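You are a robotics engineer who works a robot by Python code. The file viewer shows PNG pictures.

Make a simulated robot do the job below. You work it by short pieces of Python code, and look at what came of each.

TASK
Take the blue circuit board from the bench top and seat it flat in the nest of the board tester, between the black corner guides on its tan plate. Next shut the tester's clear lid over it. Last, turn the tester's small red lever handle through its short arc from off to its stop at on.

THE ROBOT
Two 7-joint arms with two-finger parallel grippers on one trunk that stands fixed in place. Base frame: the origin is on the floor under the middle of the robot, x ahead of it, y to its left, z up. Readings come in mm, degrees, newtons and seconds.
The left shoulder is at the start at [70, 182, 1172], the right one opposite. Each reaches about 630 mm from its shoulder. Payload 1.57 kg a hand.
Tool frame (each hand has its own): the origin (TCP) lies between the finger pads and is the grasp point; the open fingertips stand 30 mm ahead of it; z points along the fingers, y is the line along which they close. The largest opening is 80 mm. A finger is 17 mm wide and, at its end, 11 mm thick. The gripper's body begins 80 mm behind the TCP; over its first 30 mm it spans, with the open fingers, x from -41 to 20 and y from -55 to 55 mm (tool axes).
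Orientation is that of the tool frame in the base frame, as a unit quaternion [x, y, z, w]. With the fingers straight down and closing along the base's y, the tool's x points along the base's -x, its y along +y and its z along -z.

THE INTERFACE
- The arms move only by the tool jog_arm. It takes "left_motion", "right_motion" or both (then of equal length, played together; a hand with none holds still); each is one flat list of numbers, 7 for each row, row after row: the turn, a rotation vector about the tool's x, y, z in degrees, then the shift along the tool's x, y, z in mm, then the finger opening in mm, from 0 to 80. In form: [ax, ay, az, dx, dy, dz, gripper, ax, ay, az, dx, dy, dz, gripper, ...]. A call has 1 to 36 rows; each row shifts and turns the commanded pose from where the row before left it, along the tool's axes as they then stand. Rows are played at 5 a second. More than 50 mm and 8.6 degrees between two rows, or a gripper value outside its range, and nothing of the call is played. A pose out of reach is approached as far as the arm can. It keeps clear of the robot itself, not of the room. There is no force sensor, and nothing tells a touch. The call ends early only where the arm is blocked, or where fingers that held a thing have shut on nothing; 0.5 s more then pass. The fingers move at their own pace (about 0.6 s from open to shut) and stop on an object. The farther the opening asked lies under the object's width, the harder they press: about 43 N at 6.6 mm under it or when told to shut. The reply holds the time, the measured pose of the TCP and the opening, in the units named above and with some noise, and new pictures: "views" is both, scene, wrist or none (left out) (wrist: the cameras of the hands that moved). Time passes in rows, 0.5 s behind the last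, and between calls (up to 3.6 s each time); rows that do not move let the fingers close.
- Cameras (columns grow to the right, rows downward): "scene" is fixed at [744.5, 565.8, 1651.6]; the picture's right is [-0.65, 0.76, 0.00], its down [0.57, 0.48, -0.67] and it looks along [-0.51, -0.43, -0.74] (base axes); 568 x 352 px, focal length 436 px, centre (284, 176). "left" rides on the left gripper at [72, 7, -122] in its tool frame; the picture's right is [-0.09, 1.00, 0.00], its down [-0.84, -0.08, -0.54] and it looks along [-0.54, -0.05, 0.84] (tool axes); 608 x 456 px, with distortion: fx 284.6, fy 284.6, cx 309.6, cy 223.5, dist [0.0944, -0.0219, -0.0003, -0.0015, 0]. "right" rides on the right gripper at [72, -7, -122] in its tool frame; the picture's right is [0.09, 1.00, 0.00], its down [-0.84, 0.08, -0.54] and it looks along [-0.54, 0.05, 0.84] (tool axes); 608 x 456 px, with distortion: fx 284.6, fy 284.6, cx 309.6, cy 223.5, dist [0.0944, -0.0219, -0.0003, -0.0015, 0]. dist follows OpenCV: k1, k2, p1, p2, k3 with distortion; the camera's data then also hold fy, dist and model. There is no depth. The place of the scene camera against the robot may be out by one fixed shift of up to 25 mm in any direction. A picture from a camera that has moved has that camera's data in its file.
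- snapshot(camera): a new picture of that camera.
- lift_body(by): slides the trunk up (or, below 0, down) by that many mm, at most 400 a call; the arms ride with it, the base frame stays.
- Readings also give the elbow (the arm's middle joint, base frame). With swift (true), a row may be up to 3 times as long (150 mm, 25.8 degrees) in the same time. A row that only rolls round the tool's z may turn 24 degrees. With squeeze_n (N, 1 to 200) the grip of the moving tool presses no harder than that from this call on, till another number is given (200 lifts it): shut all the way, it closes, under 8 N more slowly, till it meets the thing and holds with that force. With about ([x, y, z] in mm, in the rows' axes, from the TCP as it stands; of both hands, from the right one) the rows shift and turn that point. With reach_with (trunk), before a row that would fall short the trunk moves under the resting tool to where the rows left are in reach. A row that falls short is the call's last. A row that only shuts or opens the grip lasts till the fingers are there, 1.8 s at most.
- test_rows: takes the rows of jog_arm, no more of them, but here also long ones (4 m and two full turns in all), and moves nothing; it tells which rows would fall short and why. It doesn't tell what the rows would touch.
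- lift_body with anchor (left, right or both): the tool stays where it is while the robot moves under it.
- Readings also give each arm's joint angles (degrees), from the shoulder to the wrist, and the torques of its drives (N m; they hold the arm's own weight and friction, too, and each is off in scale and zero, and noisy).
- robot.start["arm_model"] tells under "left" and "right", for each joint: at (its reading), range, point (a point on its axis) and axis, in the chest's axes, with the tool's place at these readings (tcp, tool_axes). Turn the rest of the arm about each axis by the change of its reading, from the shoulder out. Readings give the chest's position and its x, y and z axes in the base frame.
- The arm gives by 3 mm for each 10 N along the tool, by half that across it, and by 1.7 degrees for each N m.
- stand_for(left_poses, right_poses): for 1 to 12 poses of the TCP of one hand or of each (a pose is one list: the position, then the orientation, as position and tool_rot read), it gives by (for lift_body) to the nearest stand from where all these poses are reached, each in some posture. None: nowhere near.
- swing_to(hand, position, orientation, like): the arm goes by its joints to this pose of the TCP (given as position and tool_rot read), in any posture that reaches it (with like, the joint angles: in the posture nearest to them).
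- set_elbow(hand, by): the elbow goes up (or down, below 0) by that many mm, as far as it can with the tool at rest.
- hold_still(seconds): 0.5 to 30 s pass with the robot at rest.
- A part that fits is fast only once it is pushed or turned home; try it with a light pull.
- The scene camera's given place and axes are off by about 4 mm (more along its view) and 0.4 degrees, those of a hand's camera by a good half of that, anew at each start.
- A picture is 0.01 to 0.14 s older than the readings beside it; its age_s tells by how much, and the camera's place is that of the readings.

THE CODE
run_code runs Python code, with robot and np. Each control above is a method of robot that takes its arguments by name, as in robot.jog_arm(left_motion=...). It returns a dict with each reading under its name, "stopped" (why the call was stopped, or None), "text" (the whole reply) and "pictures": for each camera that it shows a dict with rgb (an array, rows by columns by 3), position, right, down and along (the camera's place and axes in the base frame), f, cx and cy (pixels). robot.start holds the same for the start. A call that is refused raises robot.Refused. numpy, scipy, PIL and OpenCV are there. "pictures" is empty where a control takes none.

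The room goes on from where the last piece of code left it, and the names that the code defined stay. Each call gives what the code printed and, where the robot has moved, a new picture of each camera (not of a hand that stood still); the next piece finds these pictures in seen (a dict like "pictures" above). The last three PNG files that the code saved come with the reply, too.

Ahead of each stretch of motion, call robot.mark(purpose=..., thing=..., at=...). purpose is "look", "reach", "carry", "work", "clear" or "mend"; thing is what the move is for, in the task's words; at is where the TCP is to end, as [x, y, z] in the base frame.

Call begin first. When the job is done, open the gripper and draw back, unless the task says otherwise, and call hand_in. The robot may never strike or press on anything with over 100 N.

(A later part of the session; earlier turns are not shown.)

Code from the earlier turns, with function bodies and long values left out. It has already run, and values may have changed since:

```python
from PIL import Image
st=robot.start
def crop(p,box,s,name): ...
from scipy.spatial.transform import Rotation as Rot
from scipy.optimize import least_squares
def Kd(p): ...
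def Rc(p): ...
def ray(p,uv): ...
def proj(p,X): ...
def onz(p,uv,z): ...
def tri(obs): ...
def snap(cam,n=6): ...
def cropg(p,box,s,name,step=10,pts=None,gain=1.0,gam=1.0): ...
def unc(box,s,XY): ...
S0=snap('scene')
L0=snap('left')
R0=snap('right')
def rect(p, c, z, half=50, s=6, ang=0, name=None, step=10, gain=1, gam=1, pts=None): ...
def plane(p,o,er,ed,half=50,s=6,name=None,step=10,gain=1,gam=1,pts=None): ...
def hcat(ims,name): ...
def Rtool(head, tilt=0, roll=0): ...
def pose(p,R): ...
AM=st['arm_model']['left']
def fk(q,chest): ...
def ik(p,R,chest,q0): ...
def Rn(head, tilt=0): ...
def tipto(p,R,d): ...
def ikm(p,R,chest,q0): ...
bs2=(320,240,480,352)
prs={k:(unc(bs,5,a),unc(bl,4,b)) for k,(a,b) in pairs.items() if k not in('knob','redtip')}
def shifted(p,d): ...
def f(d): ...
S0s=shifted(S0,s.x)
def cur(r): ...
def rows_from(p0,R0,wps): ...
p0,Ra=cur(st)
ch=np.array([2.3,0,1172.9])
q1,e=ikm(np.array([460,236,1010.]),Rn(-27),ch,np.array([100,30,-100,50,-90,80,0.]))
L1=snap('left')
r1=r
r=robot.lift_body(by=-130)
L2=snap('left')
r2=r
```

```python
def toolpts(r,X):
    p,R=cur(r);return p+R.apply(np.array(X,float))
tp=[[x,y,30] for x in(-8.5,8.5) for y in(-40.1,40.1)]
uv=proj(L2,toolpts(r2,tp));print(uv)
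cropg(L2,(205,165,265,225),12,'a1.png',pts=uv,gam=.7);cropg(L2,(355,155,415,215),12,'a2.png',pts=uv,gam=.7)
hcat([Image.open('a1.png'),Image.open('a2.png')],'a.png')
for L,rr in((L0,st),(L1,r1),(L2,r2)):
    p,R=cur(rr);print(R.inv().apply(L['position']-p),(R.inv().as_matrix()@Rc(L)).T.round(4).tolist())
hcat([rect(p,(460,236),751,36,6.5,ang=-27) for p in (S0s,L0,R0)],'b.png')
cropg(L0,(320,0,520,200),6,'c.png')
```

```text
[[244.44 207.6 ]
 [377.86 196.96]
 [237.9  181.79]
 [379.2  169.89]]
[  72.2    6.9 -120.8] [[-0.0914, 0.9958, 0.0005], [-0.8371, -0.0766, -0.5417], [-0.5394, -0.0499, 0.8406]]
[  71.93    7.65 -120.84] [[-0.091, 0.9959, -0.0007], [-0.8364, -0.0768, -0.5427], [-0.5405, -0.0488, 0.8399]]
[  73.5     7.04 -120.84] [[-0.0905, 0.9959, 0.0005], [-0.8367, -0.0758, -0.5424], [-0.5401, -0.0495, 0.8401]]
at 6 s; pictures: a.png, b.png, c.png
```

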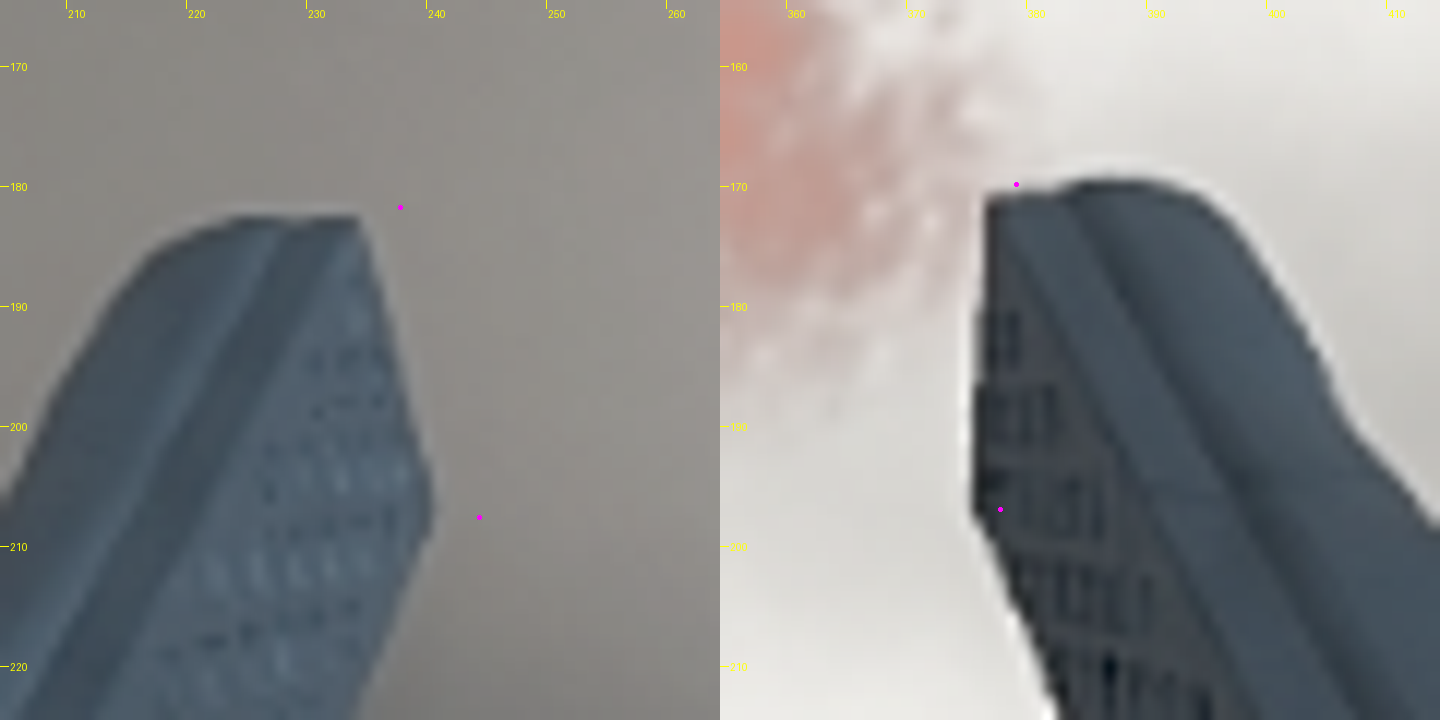

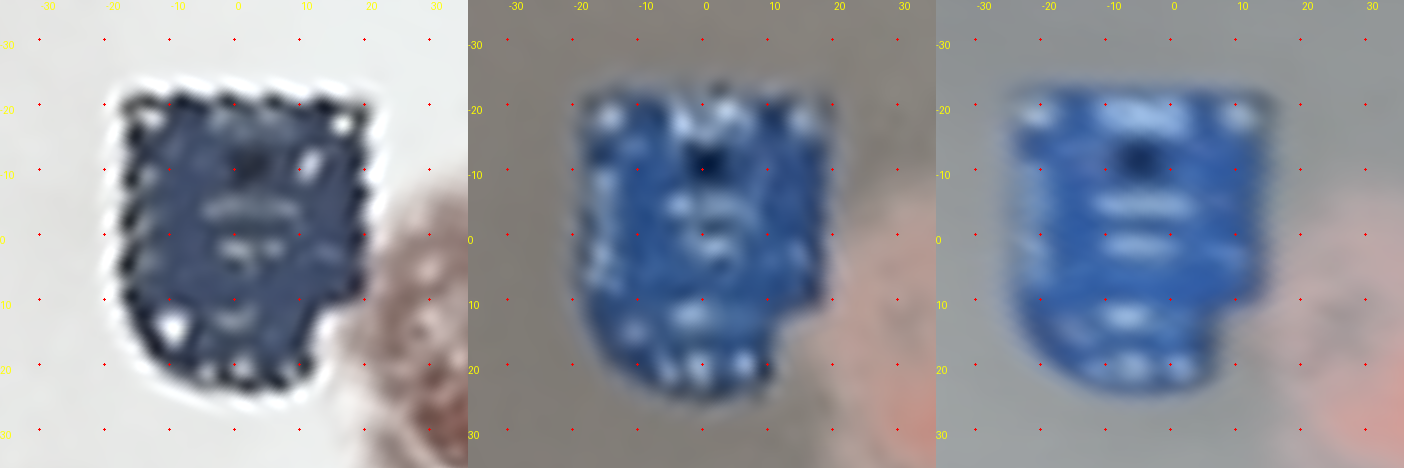

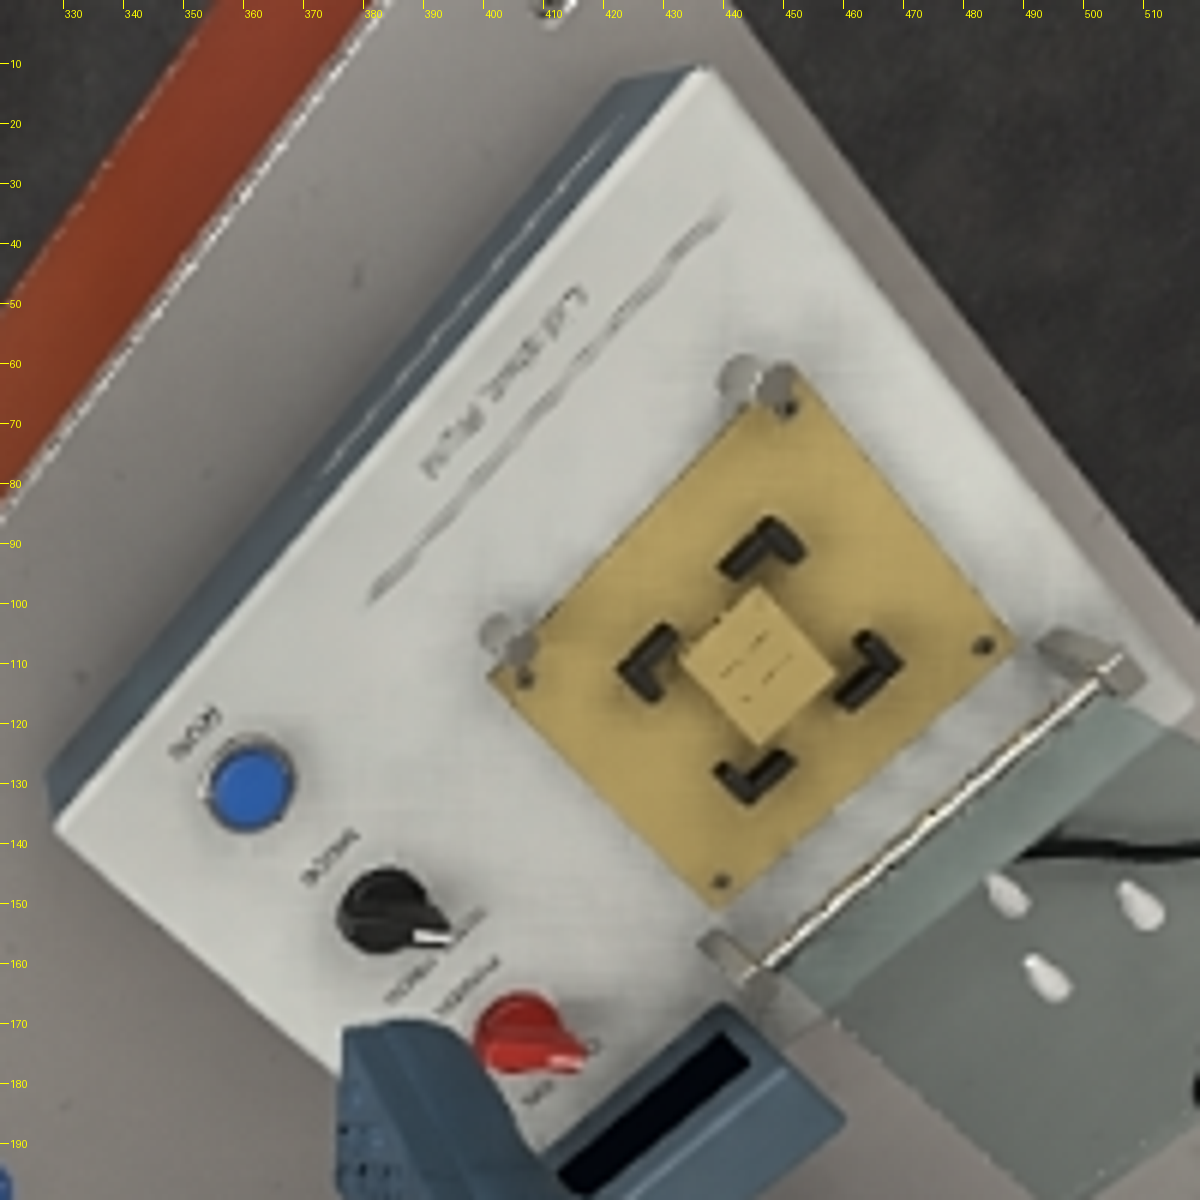

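```python
Cn=np.array([72.3,7.0,-121.3])
Mn=Rot.from_matrix(np.array([[-0.0912,0.9958,0.0],[-0.8372,-0.0767,-0.5415],[-0.5392,-0.0494,0.8407]]).T)
def toolpose_from(L,rr=None):
    R=Rot.from_matrix(Rc(L))*Mn.inv();p=L['position']-R.apply(Cn)
    if rr is not None:
        p2,R2=cur(rr);p=(p+p2)/2;R=R*Rot.from_rotvec((R.inv()*R2).as_rotvec()*.4)
    return p,R
def mkcam(L,pos,R):
    q=dict(L);M=R.as_matrix();q['position']=pos;q['right'],q['down'],q['along']=M[:,0],M[:,1],M[:,2];return q
def rpix(p,c,z,half,s,ang,XY):
    a=np.radians(ang);e1=np.array([np.cos(a),np.sin(a),0]);e2=np.array([-np.sin(a),np.cos(a),0])
    return proj(p,np.array([c[0],c[1],z])-(XY[0]/s-half)*e2-(XY[1]/s-half)*e1)
views={'L0':(L0,)+toolpose_from(L0,st),'L1':(L1,)+toolpose_from(L1,r1),'L2':(L2,)+toolpose_from(L2,r2)}
OB={}
def add(k,v,uv,sig=.4): OB.setdefault(k,{})[v]=(np.array(uv,float),sig)
for k,xy in {'h1':(173,151),'h2':(475,160),'h3':(313,538),'chip':(327,227)}.items(): add(k,'L1',rpix(L1,(460,236),751,40,10,-27,xy),.2)
for k,xy in {'h1':(185,138),'h2':(480,146),'h3':(322,516),'chip':(335,211)}.items(): add(k,'L2',rpix(L2,(460,236),751,40,10,-27,xy),.2)
for k,xy in {'h1':(610,117),'h2':(801,120),'h3':(701,364),'chip':(707,163)}.items(): add(k,'L0',rpix(L0,(460,236),751,36,6.5,-27,(xy[0]-468,xy[1])),.3)
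for k,xy in {'h1':(1037,113),'h2':(1238,115),'h3':(1133,366),'chip':(1139,159)}.items(): add(k,'R0',rpix(R0,(460,236),751,36,6.5,-27,(xy[0]-936,xy[1])),.4)
for k,xy in {'h1':(150,118),'h2':(343,124),'h3':(242,367),'chip':(247,163)}.items(): add(k,'S',rpix(S0s,(460,236),751,36,6.5,-27,xy),.4)
for k,(a,b) in prs.items():
    if k in('board','box_a','box_b','box_c','plate_b'):continue
    add(k,'S',a,.5);add(k,'L0',b,.5)
b0=(320,0,520,200)
for k,xy in {'screw_a':(525,679),'screw_b':(789,408),'screw_c':(721,882),'screw_d':(984,646),'bluebtn':(251,787),'ped_a':(679,660),'ped_b':(759,584),'ped_c':(836,673),'ped_d':(759,745),'postR':(519,650)}.items(): add(k,'L0',unc(b0,6,xy),.4)
for k,xy in {'screw_a':(476,274),'screw_b':(796,251),'screw_c':(563,615),'bluebtn':(180,159),'ped_a':(620,353),'ped_b':(719,350),'ped_c':(752,485),'ped_d':(652,494),'postR':(484,186)}.items(): add(k,'S',unc(bs2,8,xy),.4)
b1=(150,180,360,350)
for k,xy in {'screw_a':(733,735),'screw_c':(347,680),'screw_d':(331,904),'bluebtn':(953,555),'ped_a':(599,807),'ped_b':(595,878),'ped_c':(447,864),'ped_d':(451,794),'postR':(786,812),'plate_a':(771,712)}.items(): add(k,'L1',unc(b1,6,xy),.4)
FT=[(np.array([8.5,-40.1,30]),(234.4,182.7)),(np.array([8.5,40.1,30]),(376.5,170.8)),(np.array([-8.5,-40.1,30]),(241,207.5)),(np.array([-8.5,40.1,30]),(375.4,197.2))]
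def fproj(K,d,pos,M,X):
    Xc=(X-pos)@M;x=Xc[...,0]/Xc[...,2];y=Xc[...,1]/Xc[...,2];r2=x*x+y*y;k=1+d[0]*r2+d[1]*r2*r2
    return np.stack([(x*k+2*d[2]*x*y+d[3]*(r2+2*x*x))*K[0,0]+K[0,2],(y*k+d[2]*(r2+2*y*y)+2*d[3]*x*y)*K[1,1]+K[1,2]],-1)
LEVEL=[['h1','h2','h3'],['screw_a','screw_b','screw_c','screw_d'],['ped_a','ped_b','ped_c','ped_d'],['postL','postR']]
def BA(verbose=True):
    vs=list(views);ks=[k for k in OB if len(OB[k])>=2]
    def cams(x):
        C=Cn+x[:3];M=Mn*Rot.from_rotvec(x[3:6],degrees=True);o={};tp={}
        o['S']=mkcam(S0,S0['position']+x[6:9],Rot.from_matrix(Rc(S0))*Rot.from_rotvec(x[9:12],degrees=True))
        o['R0']=mkcam(R0,R0['position']+x[12:15],Rot.from_matrix(Rc(R0))*Rot.from_rotvec(x[15:18],degrees=True))
        for i,v in enumerate(vs):
            L,p,R=views[v];e=x[18+6*i:24+6*i];R=R*Rot.from_rotvec(e[3:],degrees=True);p=p+e[:3]
            o[v]=mkcam(L,p+R.apply(C),R*M);tp[v]=(p,R)
        o['T']=mkcam(L0,C,M)
        return o,tp,C,M
    n=18+6*len(vs);sig=np.r_[[2]*3,[.25]*3,[15]*3,[.4]*3,[2]*3,[.25]*3,([.35]*3+[.05]*3)*len(vs)]
    c0=cams(np.zeros(n))[0]
    X0=np.array([tri([(c0[v],o[0]) for v,o in OB[k].items()])[0] for k in ks])
    def f(x):
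        c=cams(x)[0];X=x[n:].reshape(-1,3);r=[x[:n]/sig]
        cc={v:Kd(q)+(q['position'],np.array([q['right'],q['down'],q['along']]).T) for v,q in c.items()}
        for i,k in enumerate(ks):
            for v,(uv,s) in OB[k].items(): r.append((fproj(*cc[v],X[i])-uv)/s)
        for P,uv in FT: r.append((fproj(*cc['T'],P)-uv)/.6)
        for g in LEVEL:
            z=np.array([X[ks.index(k),2] for k in g if k in ks]);r.append((z-z.mean())/.2)
        return np.concatenate(r)
    s=least_squares(f,np.r_[np.zeros(n),X0.ravel()],loss='soft_l1',f_scale=2)
    sd=np.sqrt(np.diag(np.linalg.inv(s.jac.T@s.jac)))
    c,tp,C,M=cams(s.x);X=dict(zip(ks,s.x[n:].reshape(-1,3)))
    if verbose:
        print('cost',s.cost,len(s.fun)-len(s.x));print(s.x[:n].reshape(-1,6),sd[:6])
        for i,k in enumerate(ks):print(k,X[k],sd[n+3*i:n+3*i+3],{v:np.round(proj(c[v],X[k])-o[0],1).tolist() for v,o in OB[k].items()})
    return c,tp,C,M,X
CAM,TP,Cc,Mc,X=BA()
```

```text
cost 21.334185854791862 83
[[  1.32   0.99   1.38  -0.17   0.25  -0.02]
 [  2.1    1.02 -18.22  -0.11   0.04   0.2 ]
 [  0.27  -1.49  -1.16   0.06  -0.56  -0.08]
 [ -0.    -0.01  -0.01   0.    -0.    -0.  ]
 [ -0.09  -0.2    0.01  -0.02  -0.     0.  ]
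 [  0.08   0.26   0.04   0.01  -0.    -0.  ]] [0.47 0.32 0.6  0.11 0.08 0.15]
h1 [490.82 244.19 738.6 ] [0.35 0.43 1.88] {'L1': [0.1, 0.1], 'L2': [-0.0, -0.0], 'L0': [0.1, 0.2], 'R0': [-0.2, 0.1], 'S': [0.0, 0.2]}
h2 [476.05 216.95 738.6 ] [0.37 0.38 1.87] {'L1': [-0.1, 0.0], 'L2': [-0.0, 0.0], 'L0': [-0.2, -0.0], 'R0': [0.0, -0.0], 'S': [-0.2, -0.1]}
h3 [448.86 249.31 738.61] [0.42 0.39 1.86] {'L1': [0.0, -0.1], 'L2': [-0.0, 0.0], 'L0': [0.2, -0.1], 'R0': [0.1, 0.0], 'S': [0.3, -0.1]}
chip [476.83 233.62 738.57] [0.37 0.4  1.99] {'L1': [-0.0, -0.1], 'L2': [-0.0, 0.0], 'L0': [-0.0, -0.0], 'R0': [0.0, -0.1], 'S': [0.2, -0.2]}
bluebtn [291.3  342.75 812.38] [0.77 0.66 1.4 ] {'S': [-0.1, 0.0], 'L0': [0.1, -0.0], 'L1': [0.1, 0.0]}
plate_a [268.19 411.68 808.03] [0.94 0.83 1.49] {'S': [-0.2, -0.2], 'L0': [0.1, -0.1], 'L1': [-0.1, -0.0]}
screw_a [269.06 421.88 811.11] [0.87 0.79 1.31] {'S': [-0.2, 0.1], 'L0': [0.2, -0.0], 'L1': [0.2, -0.0]}
screw_b [208.34 482.9  811.11] [1.06 1.01 1.32] {'S': [-0.1, 0.0], 'L0': [0.0, -0.0]}
screw_c [335.57 488.11 811.11] [0.93 0.86 1.31] {'S': [-0.3, 0.2], 'L0': [0.2, -0.1], 'L1': [0.1, 0.0]}
ped_a [268.12 463.34 815.36] [0.97 0.87 1.32] {'S': [-0.3, 0.5], 'L0': [0.1, 0.3], 'L1': [0.4, 0.8]}
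ped_b [249.45 481.36 815.41] [1.02 0.92 1.32] {'S': [-0.4, -0.2], 'L0': [-0.1, -0.4], 'L1': [-0.6, -0.0]}
ped_c [276.   507.43 815.46] [1.02 0.93 1.32] {'S': [0.4, -0.3], 'L0': [-0.0, -0.1], 'L1': [-0.1, -0.8]}
ped_d [294.43 489.83 815.41] [0.97 0.88 1.32] {'S': [0.5, -0.2], 'L0': [-0.0, 0.3], 'L1': [0.1, -0.2]}
lidcorner [301.26 583.53 968.24] [1.26 1.28 1.52] {'S': [0.1, -0.0], 'L0': [-0.0, 0.0]}
postL [200.14 471.43 830.43] [1.09 1.09 1.35] {'S': [0.4, 0.4], 'L0': [-0.4, -0.1]}
hingeR [357.25 491.54 834.76] [1.11 0.99 1.93] {'S': [-0.2, -0.0], 'L0': [0.2, -0.1]}
hingeL [279.1  573.93 831.42] [1.25 1.2  1.85] {'S': [0.2, -0.0], 'L0': [-0.2, 0.1]}
knob [349.68 563.2  948.82] [1.27 1.19 1.6 ] {'S': [0.1, -0.0], 'L0': [-0.0, 0.0]}
screw_d [274.95 548.96 811.08] [1.11 1.05 1.32] {'L0': [-0.0, 0.1], 'L1': [0.1, 0.2]}
postR [256.55 412.98 830.38] [0.86 0.78 1.32] {'L0': [-0.1, -0.0], 'S': [-0.1, -0.0], 'L1': [-0.1, 0.2]}
at 6 s; pictures: none, as the robot has not moved
```

```python
def hd(a): return np.array([np.cos(np.radians(a)),np.sin(np.radians(a)),0])
bc=(X['h1']+X['h2'])/2-20*hd(-28.5);print(bc)
rect(CAM['L2'],bc,738.6,32,14,ang=-28.5,name='a.png',step=5)
nc=np.mean([X['screw_'+k] for k in 'abcd'],0);print(nc)
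for a,b in('ac','bd','ab','cd'):
    d=X['screw_'+b]-X['screw_'+a];print(np.degrees(np.arctan2(d[1],d[0])),np.linalg.norm(d))
hcat([rect(CAM[v],nc,818,40,6,ang=45,step=5) for v in('S','L0','L1')],'b.png')
```

```text
[465.86 240.12 738.6 ]
[271.98 485.47 811.1 ]
44.88340692482981 93.85516642091419
44.76510640086356 93.81258890763573
134.86192177933748 86.08464358051857
134.8904120019576 85.89094683573994
at 6 s; pictures: a.png, b.png
```

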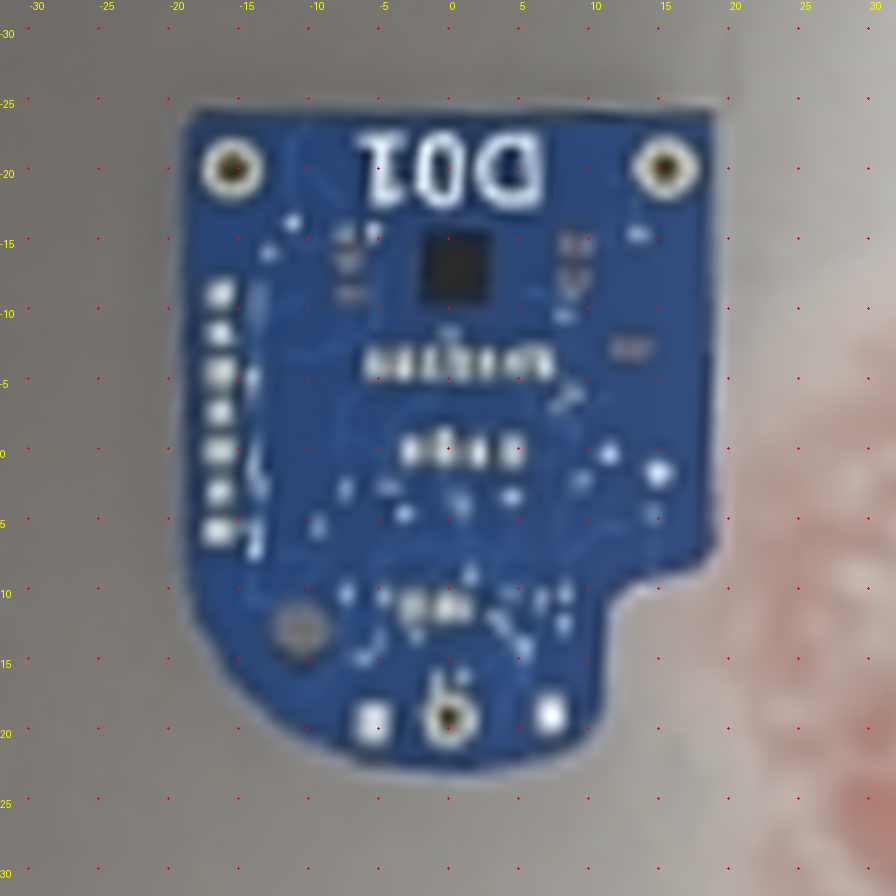

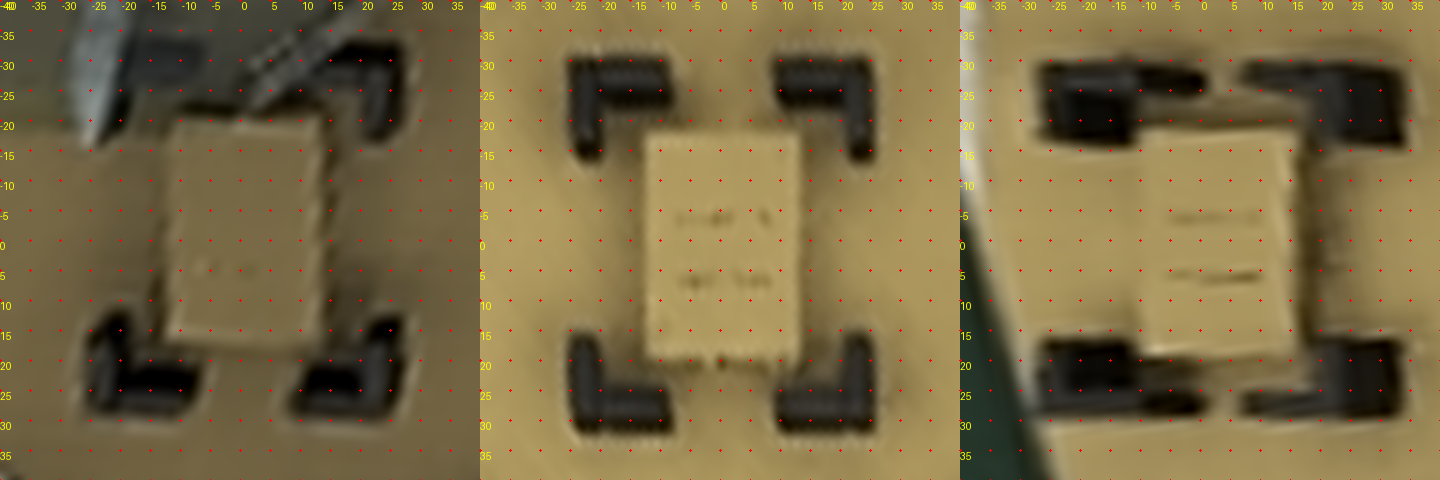

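```python
def ease(n):
    t=np.arange(1,n+1)/n;return t*t*(3-2*t)
def line(p0,R0,g0,p1,R1,g1,n):
    rv=(R0.inv()*R1).as_rotvec()
    return [(p0+(np.array(p1)-p0)*s,R0*Rot.from_rotvec(rv*s),g0+(g1-g0)*s) for s in ease(n)]
def brief(r):
    print({k:r[k] for k in('stopped','time_s','left_position','left_tool_rot','left_gripper_width','left_joint angles','left_joint torques','chest position')})
def est(r,L): return toolpose_from(L,r)
def angs(R,Rref): return (Rref.inv()*R).as_rotvec(degrees=True)
pe,Re=TP['L2'];print(pe,angs(Re,Rn(-27)))
gp=bc+2*hd(-28.5);tgt=np.array([gp[0],gp[1],782.]);Rg=Rn(-28.5)
robot.mark(purpose='reach',thing='blue circuit board',at=[float(gp[0]),float(gp[1]),767.5])
r=robot.jog_arm(left_motion=rows_from(pe,Re,line(pe,Re,80,tgt,Rg,50,6)),views='wrist');brief(r)
L3=snap('left');r3=r;views['L3']=(L3,)+est(r,L3);print(tgt,views['L3'][1],angs(views['L3'][2],Rg),toolpose_from(r['pictures']['left'])[0],toolpose_from(L3)[0])
def cal(L,p,R): return mkcam(L,p+R.apply(Cc),R*Mc)
rect(cal(*views['L3']),bc,738.6,32,14,ang=-28.5,name='a.png',step=5)
```

```text
[461.46 236.31 860.45] [ 0.01 -0.15  0.16]
{'stopped': None, 'time_s': 8.1, 'left_position': [468.4, 237.3, 781.7], 'left_tool_rot': [0.969, -0.246, -0.002, 0.0], 'left_gripper_width': 49.2, 'left_joint angles': [88.3, 30.5, -104.0, 47.9, -81.0, 78.0, -11.9], 'left_joint torques': [8.47, 0.77, 1.87, -0.27, -0.04, -0.1, 0.04], 'chest position': [3.1, 0.4, 1042.8]}
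[467.62 239.16 782.  ] [468.17 238.16 781.44] [-0.07 -0.18  0.09] [467.94 239.01 781.19] [467.94 239.01 781.19]
at 8 s; pictures: scene, left, a.png
```

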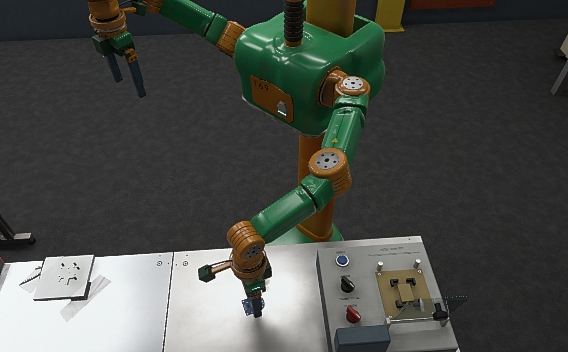

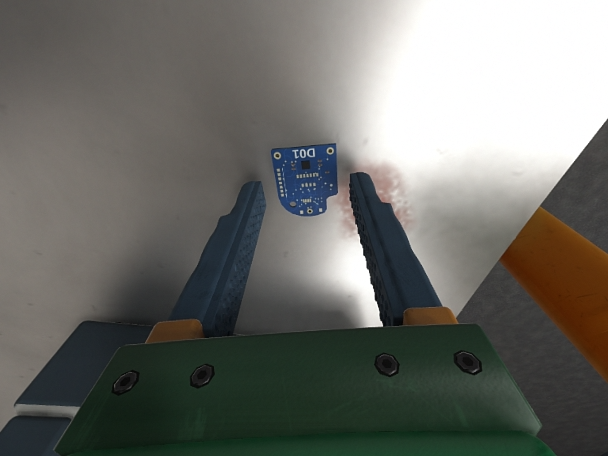

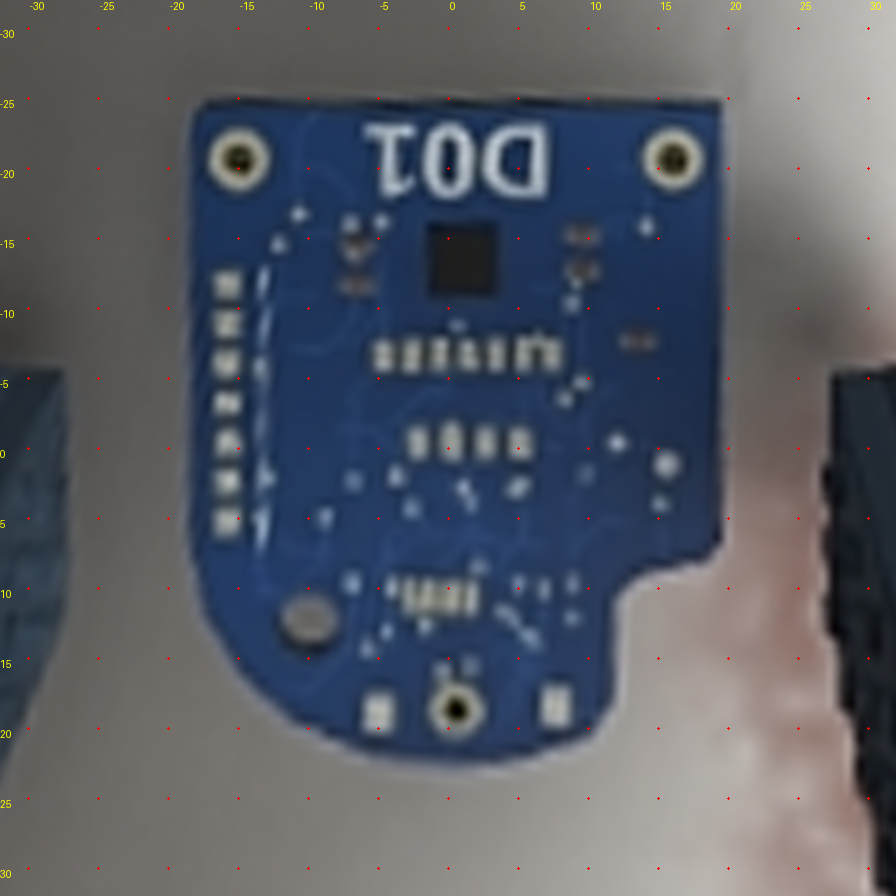

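```python
c3=cal(*views['L3'])
for k,xy in {'h1':(239,160),'h2':(674,160),'h3':(456.5,709.5),'chip':(462.5,259)}.items(): add(k,'L3',rpix(c3,bc,738.6,32,14,-28.5,xy),.15)
for k,xy in {'h1':(232.5,168.5),'h2':(665.5,167.5),'h3':(449,717.5),'chip':(455.5,268.5)}.items(): add(k,'L2',rpix(CAM['L2'],bc,738.6,32,14,-28.5,xy),.15)
CAM,TP,Cc,Mc,X=BA()
print(TP['L3'][0],toolpose_from(snap('left',1))[0])
pe,Re=TP['L3']
for k in('h1','h2','h3'):print(k,Re.inv().apply(X[k]-pe))
uv=proj(CAM['T'],np.array([[x,y,30] for x in(-8.5,8.5) for y in(-24.6,24.6)]))
cropg(L3,(220,130,400,240),7,'a.png',pts=uv,gam=.7)
```

```text
cost 23.181503151602122 91
[[  1.15   0.97   1.36  -0.12   0.24   0.03]
 [  2.87   0.83 -18.21  -0.1    0.08   0.23]
 [  0.18  -1.59  -1.23   0.09  -0.6   -0.09]
 [ -0.    -0.06  -0.01   0.01  -0.01  -0.  ]
 [ -0.12  -0.31   0.02  -0.03  -0.     0.  ]
 [  0.16   0.04   0.06   0.     0.     0.  ]
 [ -0.05   0.39  -0.03   0.    -0.    -0.  ]] [0.43 0.32 0.58 0.08 0.08 0.15]
h1 [490.83 244.   737.84] [0.32 0.38 1.14] {'L1': [0.1, 0.1], 'L2': [-0.1, -0.0], 'L0': [0.1, 0.3], 'R0': [-0.1, 0.1], 'S': [0.0, 0.2], 'L3': [0.0, 0.0]}
h2 [475.97 216.64 737.86] [0.34 0.32 1.14] {'L1': [0.0, 0.0], 'L2': [0.1, 0.0], 'L0': [-0.3, 0.0], 'R0': [0.0, -0.1], 'S': [-0.2, -0.2], 'L3': [-0.1, -0.0]}
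h3 [448.81 249.13 737.87] [0.39 0.34 1.12] {'L1': [0.0, -0.1], 'L2': [0.0, 0.0], 'L0': [0.2, -0.1], 'R0': [0.1, 0.1], 'S': [0.3, -0.1], 'L3': [-0.0, -0.0]}
chip [476.8  233.42 737.45] [0.35 0.35 1.24] {'L1': [-0.0, -0.1], 'L2': [-0.0, -0.0], 'L0': [-0.1, -0.0], 'R0': [-0.1, -0.2], 'S': [0.2, -0.1], 'L3': [0.0, 0.0]}
bluebtn [291.22 342.81 811.85] [0.7  0.63 1.13] {'S': [-0.0, 0.0], 'L0': [0.1, 0.0], 'L1': [0.1, -0.0]}
plate_a [268.15 411.83 807.45] [0.86 0.77 1.22] {'S': [-0.2, -0.2], 'L0': [0.1, -0.1], 'L1': [-0.1, -0.0]}
screw_a [269.04 422.04 810.5 ] [0.79 0.72 0.99] {'S': [-0.2, 0.1], 'L0': [0.2, -0.0], 'L1': [0.2, -0.1]}
screw_b [208.31 483.18 810.5 ] [0.95 0.91 1.  ] {'S': [-0.0, 0.1], 'L0': [0.0, -0.0]}
screw_c [335.66 488.27 810.5 ] [0.88 0.73 0.99] {'S': [-0.3, 0.2], 'L0': [0.2, -0.1], 'L1': [0.1, 0.0]}
ped_a [268.14 463.53 814.76] [0.9  0.77 1.  ] {'S': [-0.3, 0.6], 'L0': [0.1, 0.3], 'L1': [0.4, 0.8]}
ped_b [249.47 481.59 814.8 ] [0.94 0.82 1.  ] {'S': [-0.4, -0.2], 'L0': [-0.1, -0.4], 'L1': [-0.6, -0.0]}
ped_c [276.06 507.66 814.86] [0.95 0.8  1.  ] {'S': [0.4, -0.3], 'L0': [-0.0, -0.1], 'L1': [-0.2, -0.8]}
ped_d [294.5  490.02 814.8 ] [0.91 0.76 1.  ] {'S': [0.5, -0.2], 'L0': [-0.0, 0.2], 'L1': [0.1, -0.2]}
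lidcorner [301.53 583.76 967.85] [1.23 1.2  1.44] {'S': [0.1, -0.0], 'L0': [-0.0, 0.0]}
postL [200.12 471.7  829.89] [0.99 1.01 1.09] {'S': [0.4, 0.4], 'L0': [-0.4, -0.1]}
hingeR [357.38 491.67 834.16] [1.08 0.89 1.71] {'S': [-0.2, -0.0], 'L0': [0.2, -0.1]}
hingeL [279.24 574.21 830.89] [1.19 1.06 1.67] {'S': [0.3, -0.0], 'L0': [-0.2, 0.1]}
knob [349.95 563.37 948.38] [1.25 1.1  1.49] {'S': [0.0, -0.0], 'L0': [-0.0, 0.0]}
screw_d [275.05 549.22 810.46] [1.04 0.91 1.  ] {'L0': [-0.0, 0.1], 'L1': [0.0, 0.2]}
postR [256.52 413.13 829.84] [0.79 0.72 1.06] {'L0': [-0.1, -0.0], 'S': [-0.1, -0.0], 'L1': [-0.1, 0.2]}
[468.12 238.54 781.42] [467.94 239.01 781.19]
h1 [ 17.47 -15.71  43.5 ]
h2 [17.52 15.43 43.52]
h3 [-21.88  -0.1   43.62]
at 8 s; pictures: a.png
```

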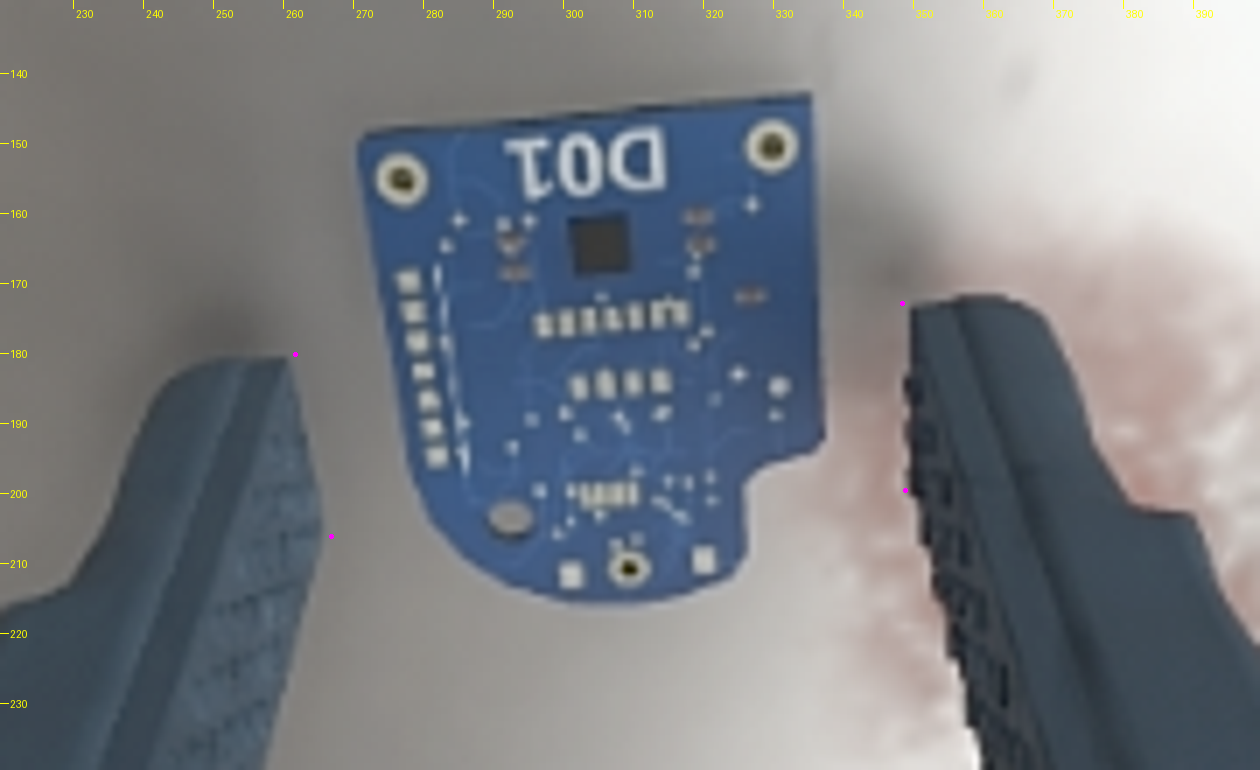

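```python
def rel(d,g0,g1,n,rv=(0,0,0)):
    I=Rot.identity();return rows_from(np.zeros(3),I,line(np.zeros(3),I,g0,np.array(d,float),Rot.from_rotvec(rv,degrees=True),g1,n))
robot.mark(purpose='reach',thing='blue circuit board',at=[468,238.5,766])
r=robot.jog_arm(left_motion=rel((-0.2,-0.1,16),50,50,4),views='wrist');brief(r)
L4=snap('left');r4=r;print(est(r,L4)[0],toolpose_from(L4)[0])
def tcam(L): return mkcam(L,Cc,Mc)
ex,ey,ez=np.eye(3)
def tview(L,z,name=None,half=32,s=14,step=5,**k): return plane(tcam(L),np.array([0,0,z]),ey,-ex,half,s,name,step,**k)
# board template (board frame = tool frame of view L3, origin on its top face)
TPL=np.array(tview(L3,43.55,s=6,step=0).convert('L')).astype(np.float32)
rgb=np.array(tview(L3,43.55,s=6,step=0)).astype(int)
MASK=((rgb[...,2]-rgb[...,0])>22).astype(np.uint8);MASK[:,:6*10]=0;MASK[:,-6*10:]=0
from scipy import ndimage as ni
MASK=ni.binary_erosion(ni.binary_fill_holes(ni.binary_closing(MASK,iterations=4)),iterations=7)
iy,ix=np.nonzero(MASK);iy,ix=iy[::3],ix[::3];BP=np.c_[-((iy+.5)/6-32),(ix+.5)/6-32,0*ix]
hp=lambda a,s1,s2: ni.gaussian_filter(a,s1)
def boardpose(L,z0,x0=None):
    c=tcam(L);K,d=Kd(c);M=Rc(c);g=np.array(Image.fromarray(L['rgb']).convert('L')).astype(float)
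    x=np.array([0,0,z0,0,0,0.]) if x0 is None else np.array(x0,float)
    for sg in(2,.7):
        G=ni.spline_filter(ni.gaussian_filter(g,sg));T=ni.gaussian_filter(TPL,sg*6*.58)[iy,ix]
        A=np.c_[T,T*BP[:,0],T*BP[:,1],np.ones(len(T)),BP[:,:2]]
        def f(x):
            uv=fproj(K,d,Cc,M,Rot.from_rotvec(x[3:],degrees=True).apply(BP)+x[:3])
            v=ni.map_coordinates(G,[uv[:,1],uv[:,0]],prefilter=False)
            return v-A@np.linalg.lstsq(A,v,rcond=None)[0]
        s=least_squares(f,x,loss='soft_l1',f_scale=4,diff_step=None);x=s.x
    return x,np.std(s.fun)
print(boardpose(L3,43),boardpose(L4,28.5))
tview(L4,28.4,'a.png');cropg(L4,(220,130,400,240),7,'b.png',gam=.7)
```

```text
{'stopped': None, 'time_s': 9.2, 'left_position': [466.0, 239.6, 768.8], 'left_tool_rot': [0.969, -0.246, -0.001, 0.0], 'left_gripper_width': 49.1, 'left_joint angles': [86.3, 29.8, -104.0, 46.3, -81.2, 76.3, -12.8], 'left_joint torques': [3.2, -0.48, 0.81, 0.6, 0.28, 0.09, -0.04], 'chest position': [1.7, -0.9, 1042.7]}
[466.09 239.21 769.43] [466.18 238.83 770.07]
(array([-0.  , -0.  , 43.55,  0.01, -0.  ,  0.  ]), np.float64(0.9542728645638247)) (array([ 1.31, -0.7 , 31.91, -0.13,  0.05, -0.02]), np.float64(3.817281416859258))
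at 9 s; pictures: scene, left, a.png, b.png
```

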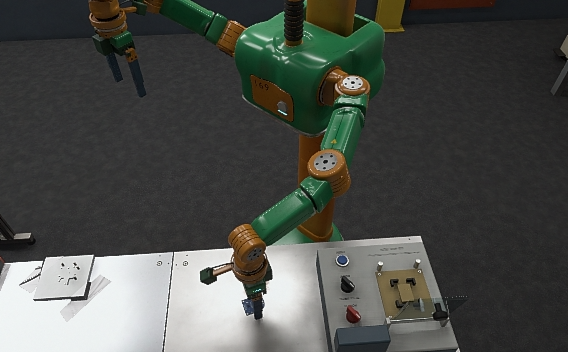

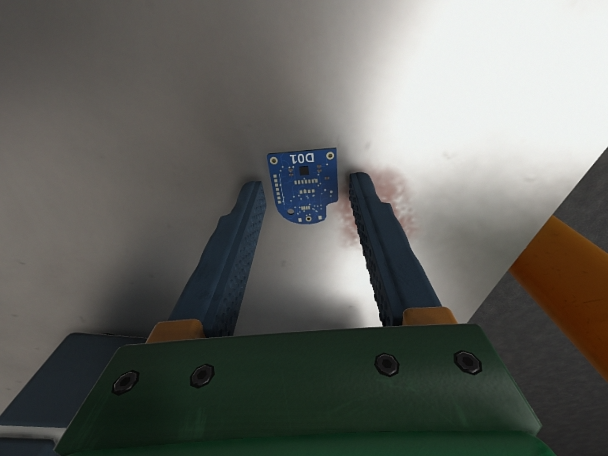

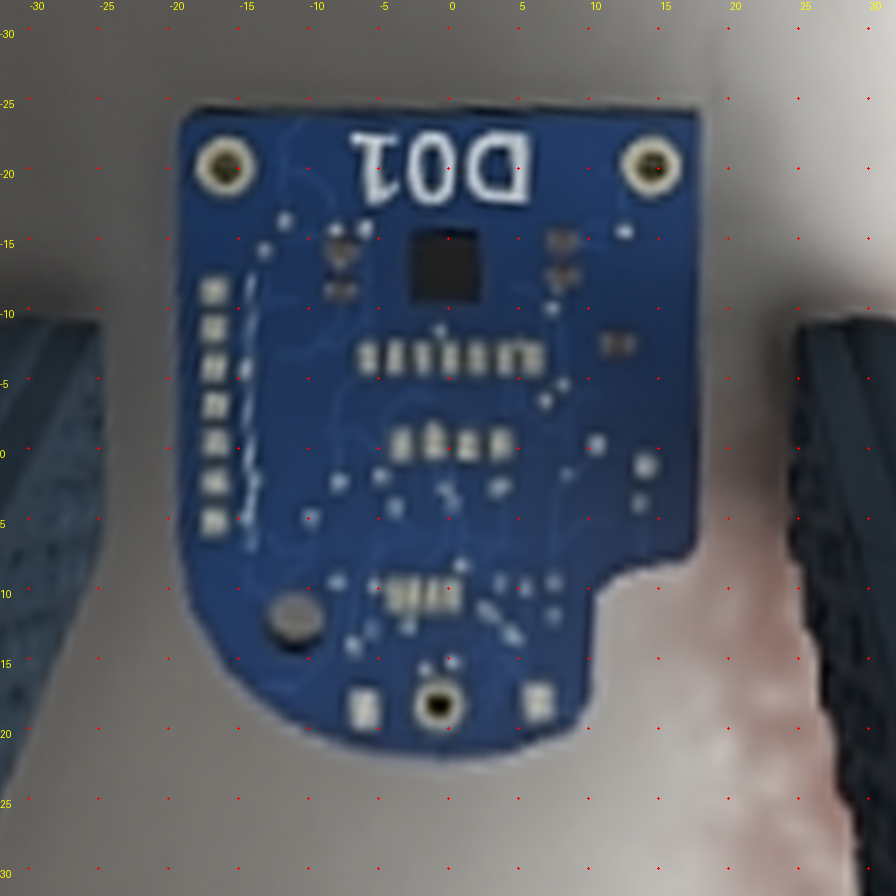

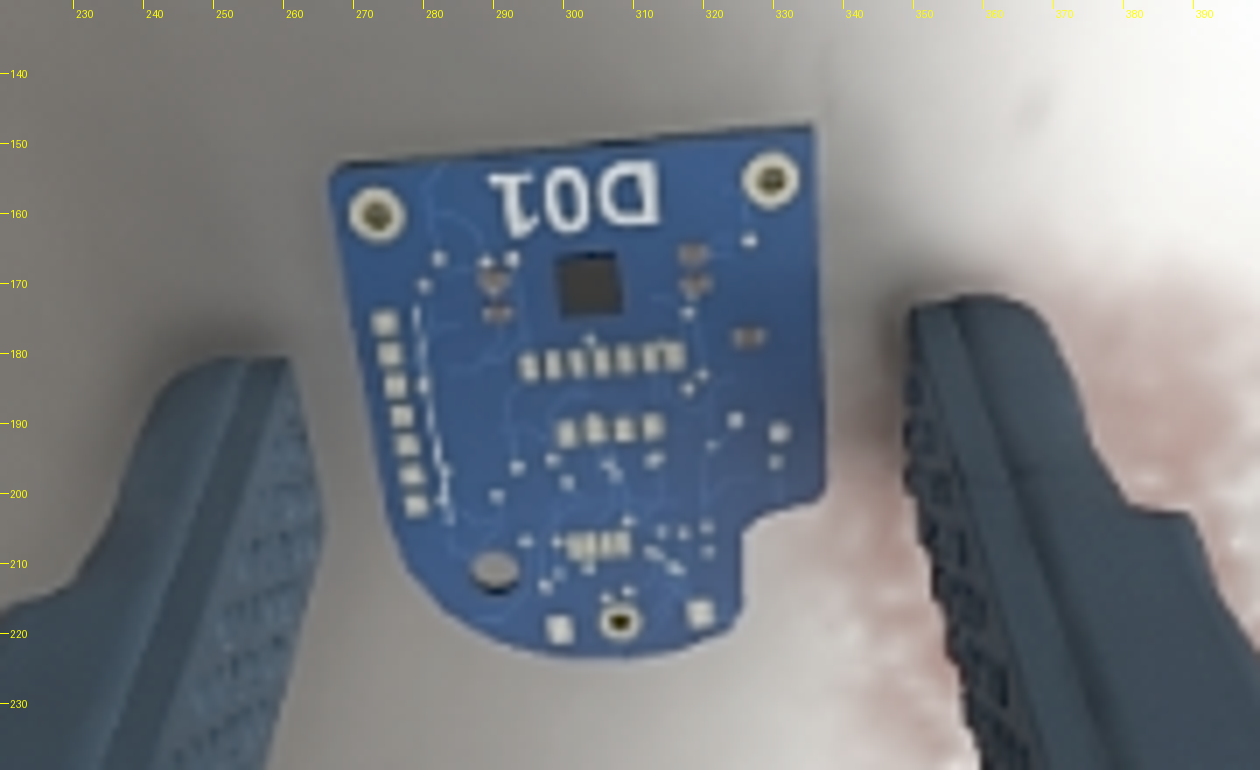

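```python
robot.mark(purpose='reach',thing='blue circuit board',at=[468,238.5,769.5])
r=robot.jog_arm(left_motion=rel((0,0,-3.4),50,43,2),views='wrist',squeeze_n=15);brief(r)
L5=snap('left');r5=r;print(est(r,L5)[0],toolpose_from(L5)[0],boardpose(L5,31))
cropg(L5,(220,130,400,240),7,'b.png',gam=.7)
```

```text
{'stopped': None, 'time_s': 9.8, 'left_position': [464.9, 236.7, 771.0], 'left_tool_rot': [0.969, -0.246, -0.001, 0.0], 'left_gripper_width': 43.3, 'left_joint angles': [86.5, 30.2, -104.1, 47.3, -81.3, 76.3, -12.1], 'left_joint torques': [5.87, -0.24, 1.24, -0.33, 0.02, -0.1, 0.04], 'chest position': [1.0, -1.1, 1043.8]}
[465.27 237.7  770.54] [465.64 238.7  770.08] (array([ 1.77, -1.06, 31.89, -0.28,  0.  , -0.01]), np.float64(4.173542402683215))
at 10 s; pictures: scene, left, b.png
```

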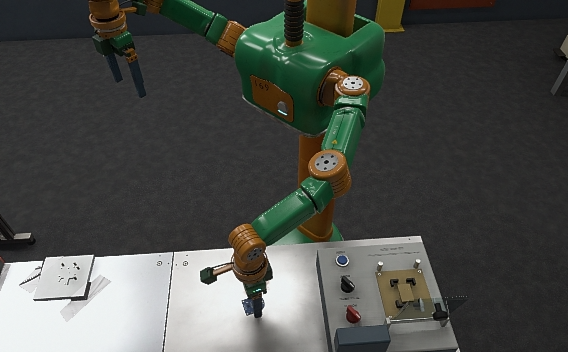

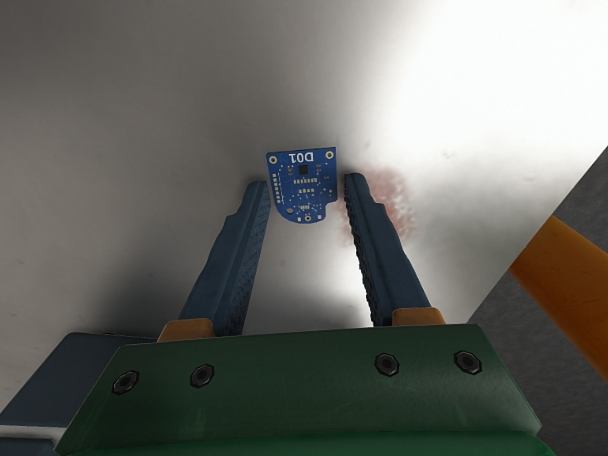

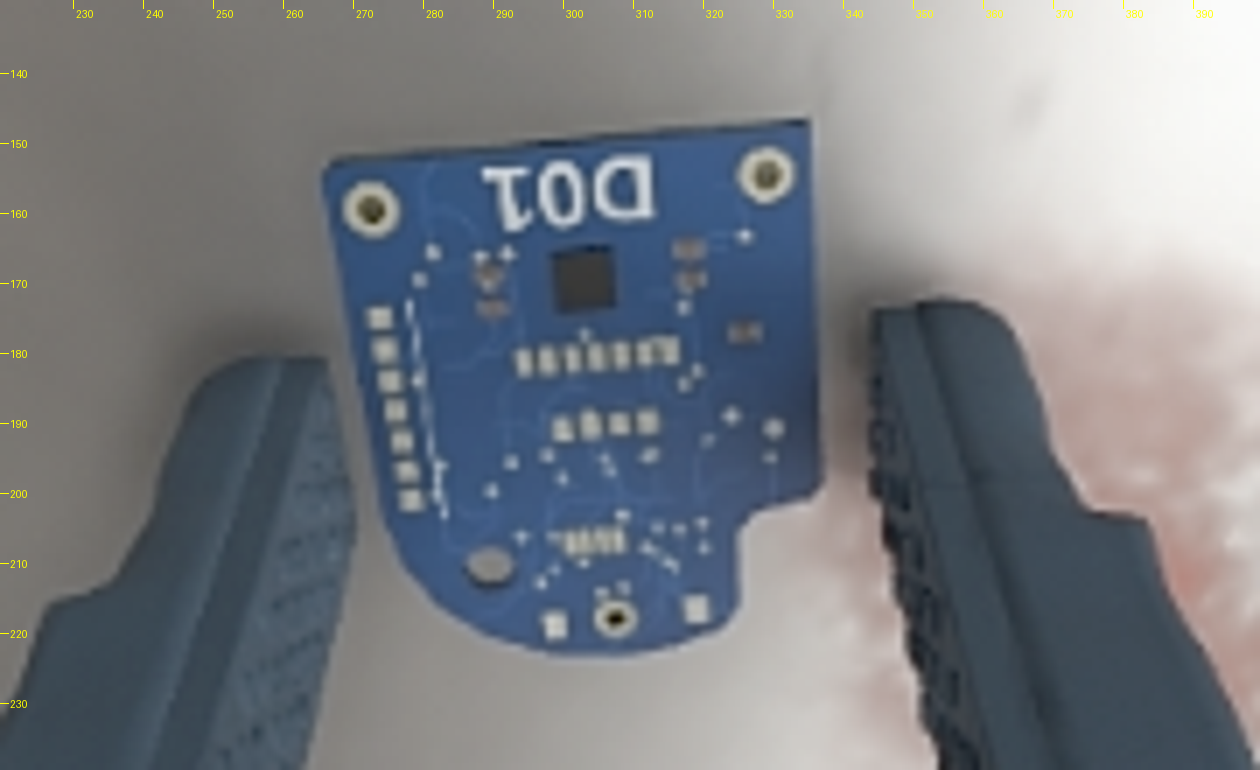

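```python
r=robot.jog_arm(left_motion=[0,0,0,0,0,0,0],views='wrist',squeeze_n=15);brief(r)
L6=snap('left');r6=r;print(est(r,L6)[0],toolpose_from(L6)[0],boardpose(L6,31))
cropg(L6,(220,130,400,240),7,'b.png',gam=.7)
```

```text
{'stopped': None, 'time_s': 10.6, 'left_position': [466.6, 238.2, 770.2], 'left_tool_rot': [0.969, -0.246, -0.001, -0.001], 'left_gripper_width': 37.3, 'left_joint angles': [86.5, 30.0, -104.1, 46.8, -81.3, 76.4, -12.4], 'left_joint torques': [5.82, -0.06, 1.24, 0.17, 0.07, -0.12, 0.04], 'chest position': [1.3, -1.3, 1043.9]}
[466.44 238.37 770.18] [466.27 238.53 770.16] (array([ 1.63, -0.05, 31.96, -0.22,  0.  ,  0.05]), np.float64(6.142157470199022))
at 11 s; pictures: scene, left, b.png
```

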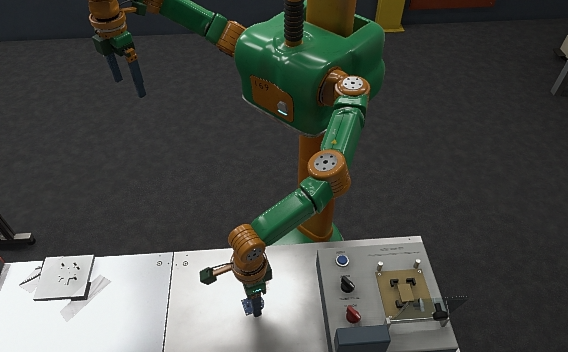

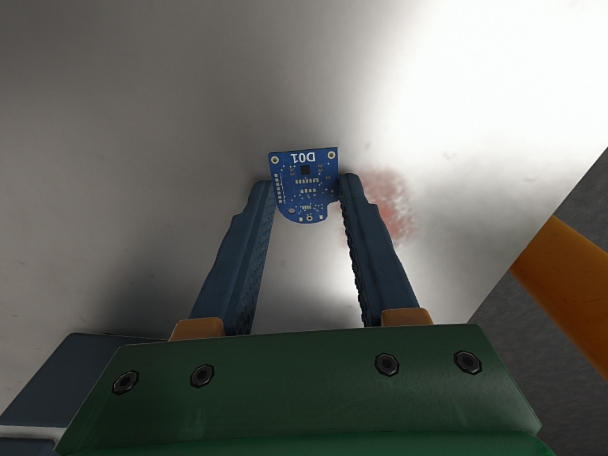

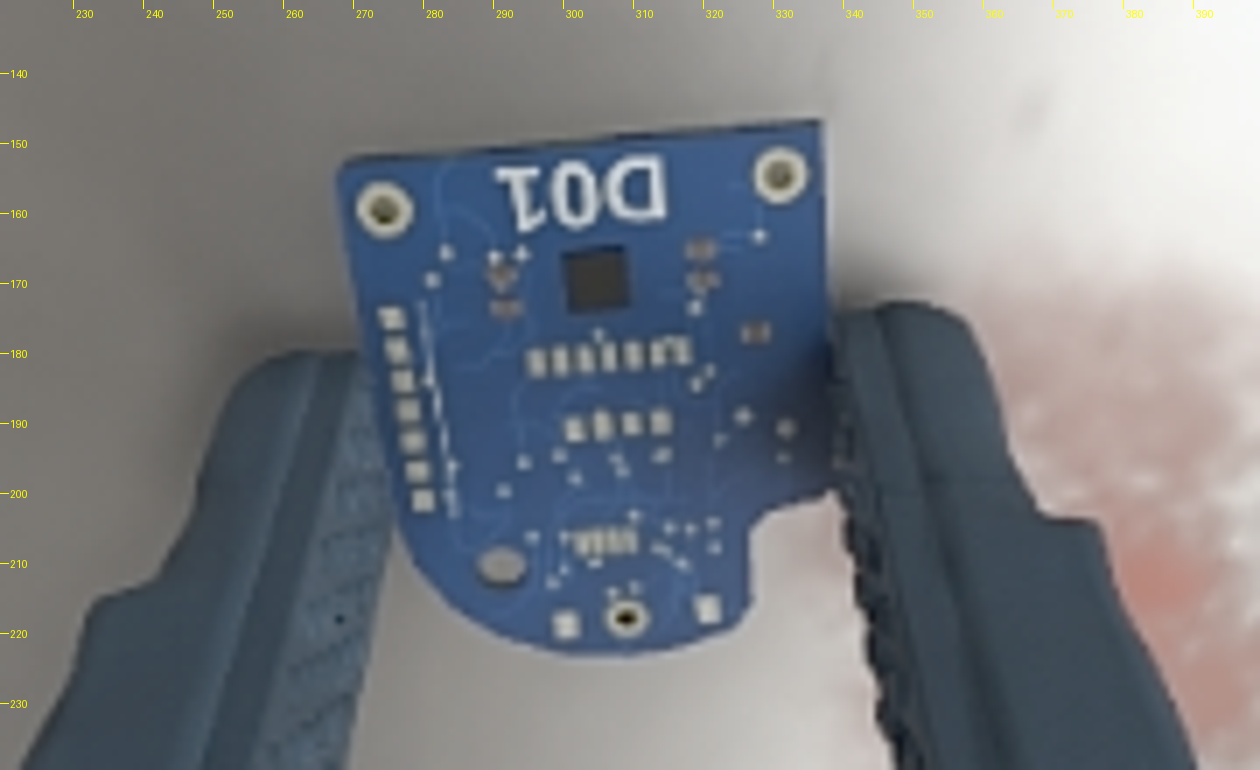

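```python
from math import comb
def bez(P,t):
    P=np.array(P,float);n=len(P)-1;t=np.atleast_1d(t)[:,None]
    return sum(comb(n,i)*t**i*(1-t)**(n-i)*P[i] for i in range(n+1))
def along(P,s):
    T=np.linspace(0,1,400);B=bez(P,T);d=np.r_[0,np.cumsum(np.linalg.norm(np.diff(B,axis=0),axis=1))]
    return bez(P,np.interp(np.array(s)*d[-1],d,T))
def sstep(t,a,b): u=np.clip((t-a)/(b-a),0,1);return u*u*(3-2*u)
pc=np.array([466.3,238.3,769.5]);Rcur=est(r6,L6)[1]
hov=np.array([271.5,484.5,885.])+0.3*hd(45)
n=24;t=np.arange(1,n+1)/n
PP=along([pc,pc+[0,0,120],pc+[-10,12,160],hov+[70,-90,30],hov+[0,0,40],hov],ease(n))
H=151.5+(44.85-151.5)*sstep(t,.12,.97)
wps=[(p,Rtool(h),0) for p,h in zip(PP,H)]
for p,h in zip(PP,H):print(p.round(),round(h,1))
rows=rows_from(pc,Rcur,wps)
print(robot.test_rows(left_motion=rows+[0,0,0,0,0,40,0])['text'])
```

```text
[466. 238. 772.] 151.5
[466. 238. 778.] 151.5
[466. 238. 787.] 151.5
[466. 239. 800.] 150.6
[465. 240. 816.] 148.3
[463. 243. 834.] 144.8
[459. 248. 854.] 140.2
[451. 258. 872.] 134.7
[439. 272. 888.] 128.5
[425. 290. 898.] 121.6
[410. 309. 906.] 114.3
[394. 329. 910.] 106.6
[378. 349. 913.] 98.8
[362. 370. 915.] 91.0
[347. 389. 915.] 83.3
[332. 408. 915.] 75.9
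[318. 426. 914.] 68.9
[305. 442. 912.] 62.6
[294. 456. 909.] 57.0
[285. 468. 905.] 52.2
[277. 478. 900.] 48.5
[273. 483. 893.] 46.1
[272. 485. 887.] 44.9
[272. 485. 885.] 44.8
every row is in reach
at 11 s; pictures: scene
```

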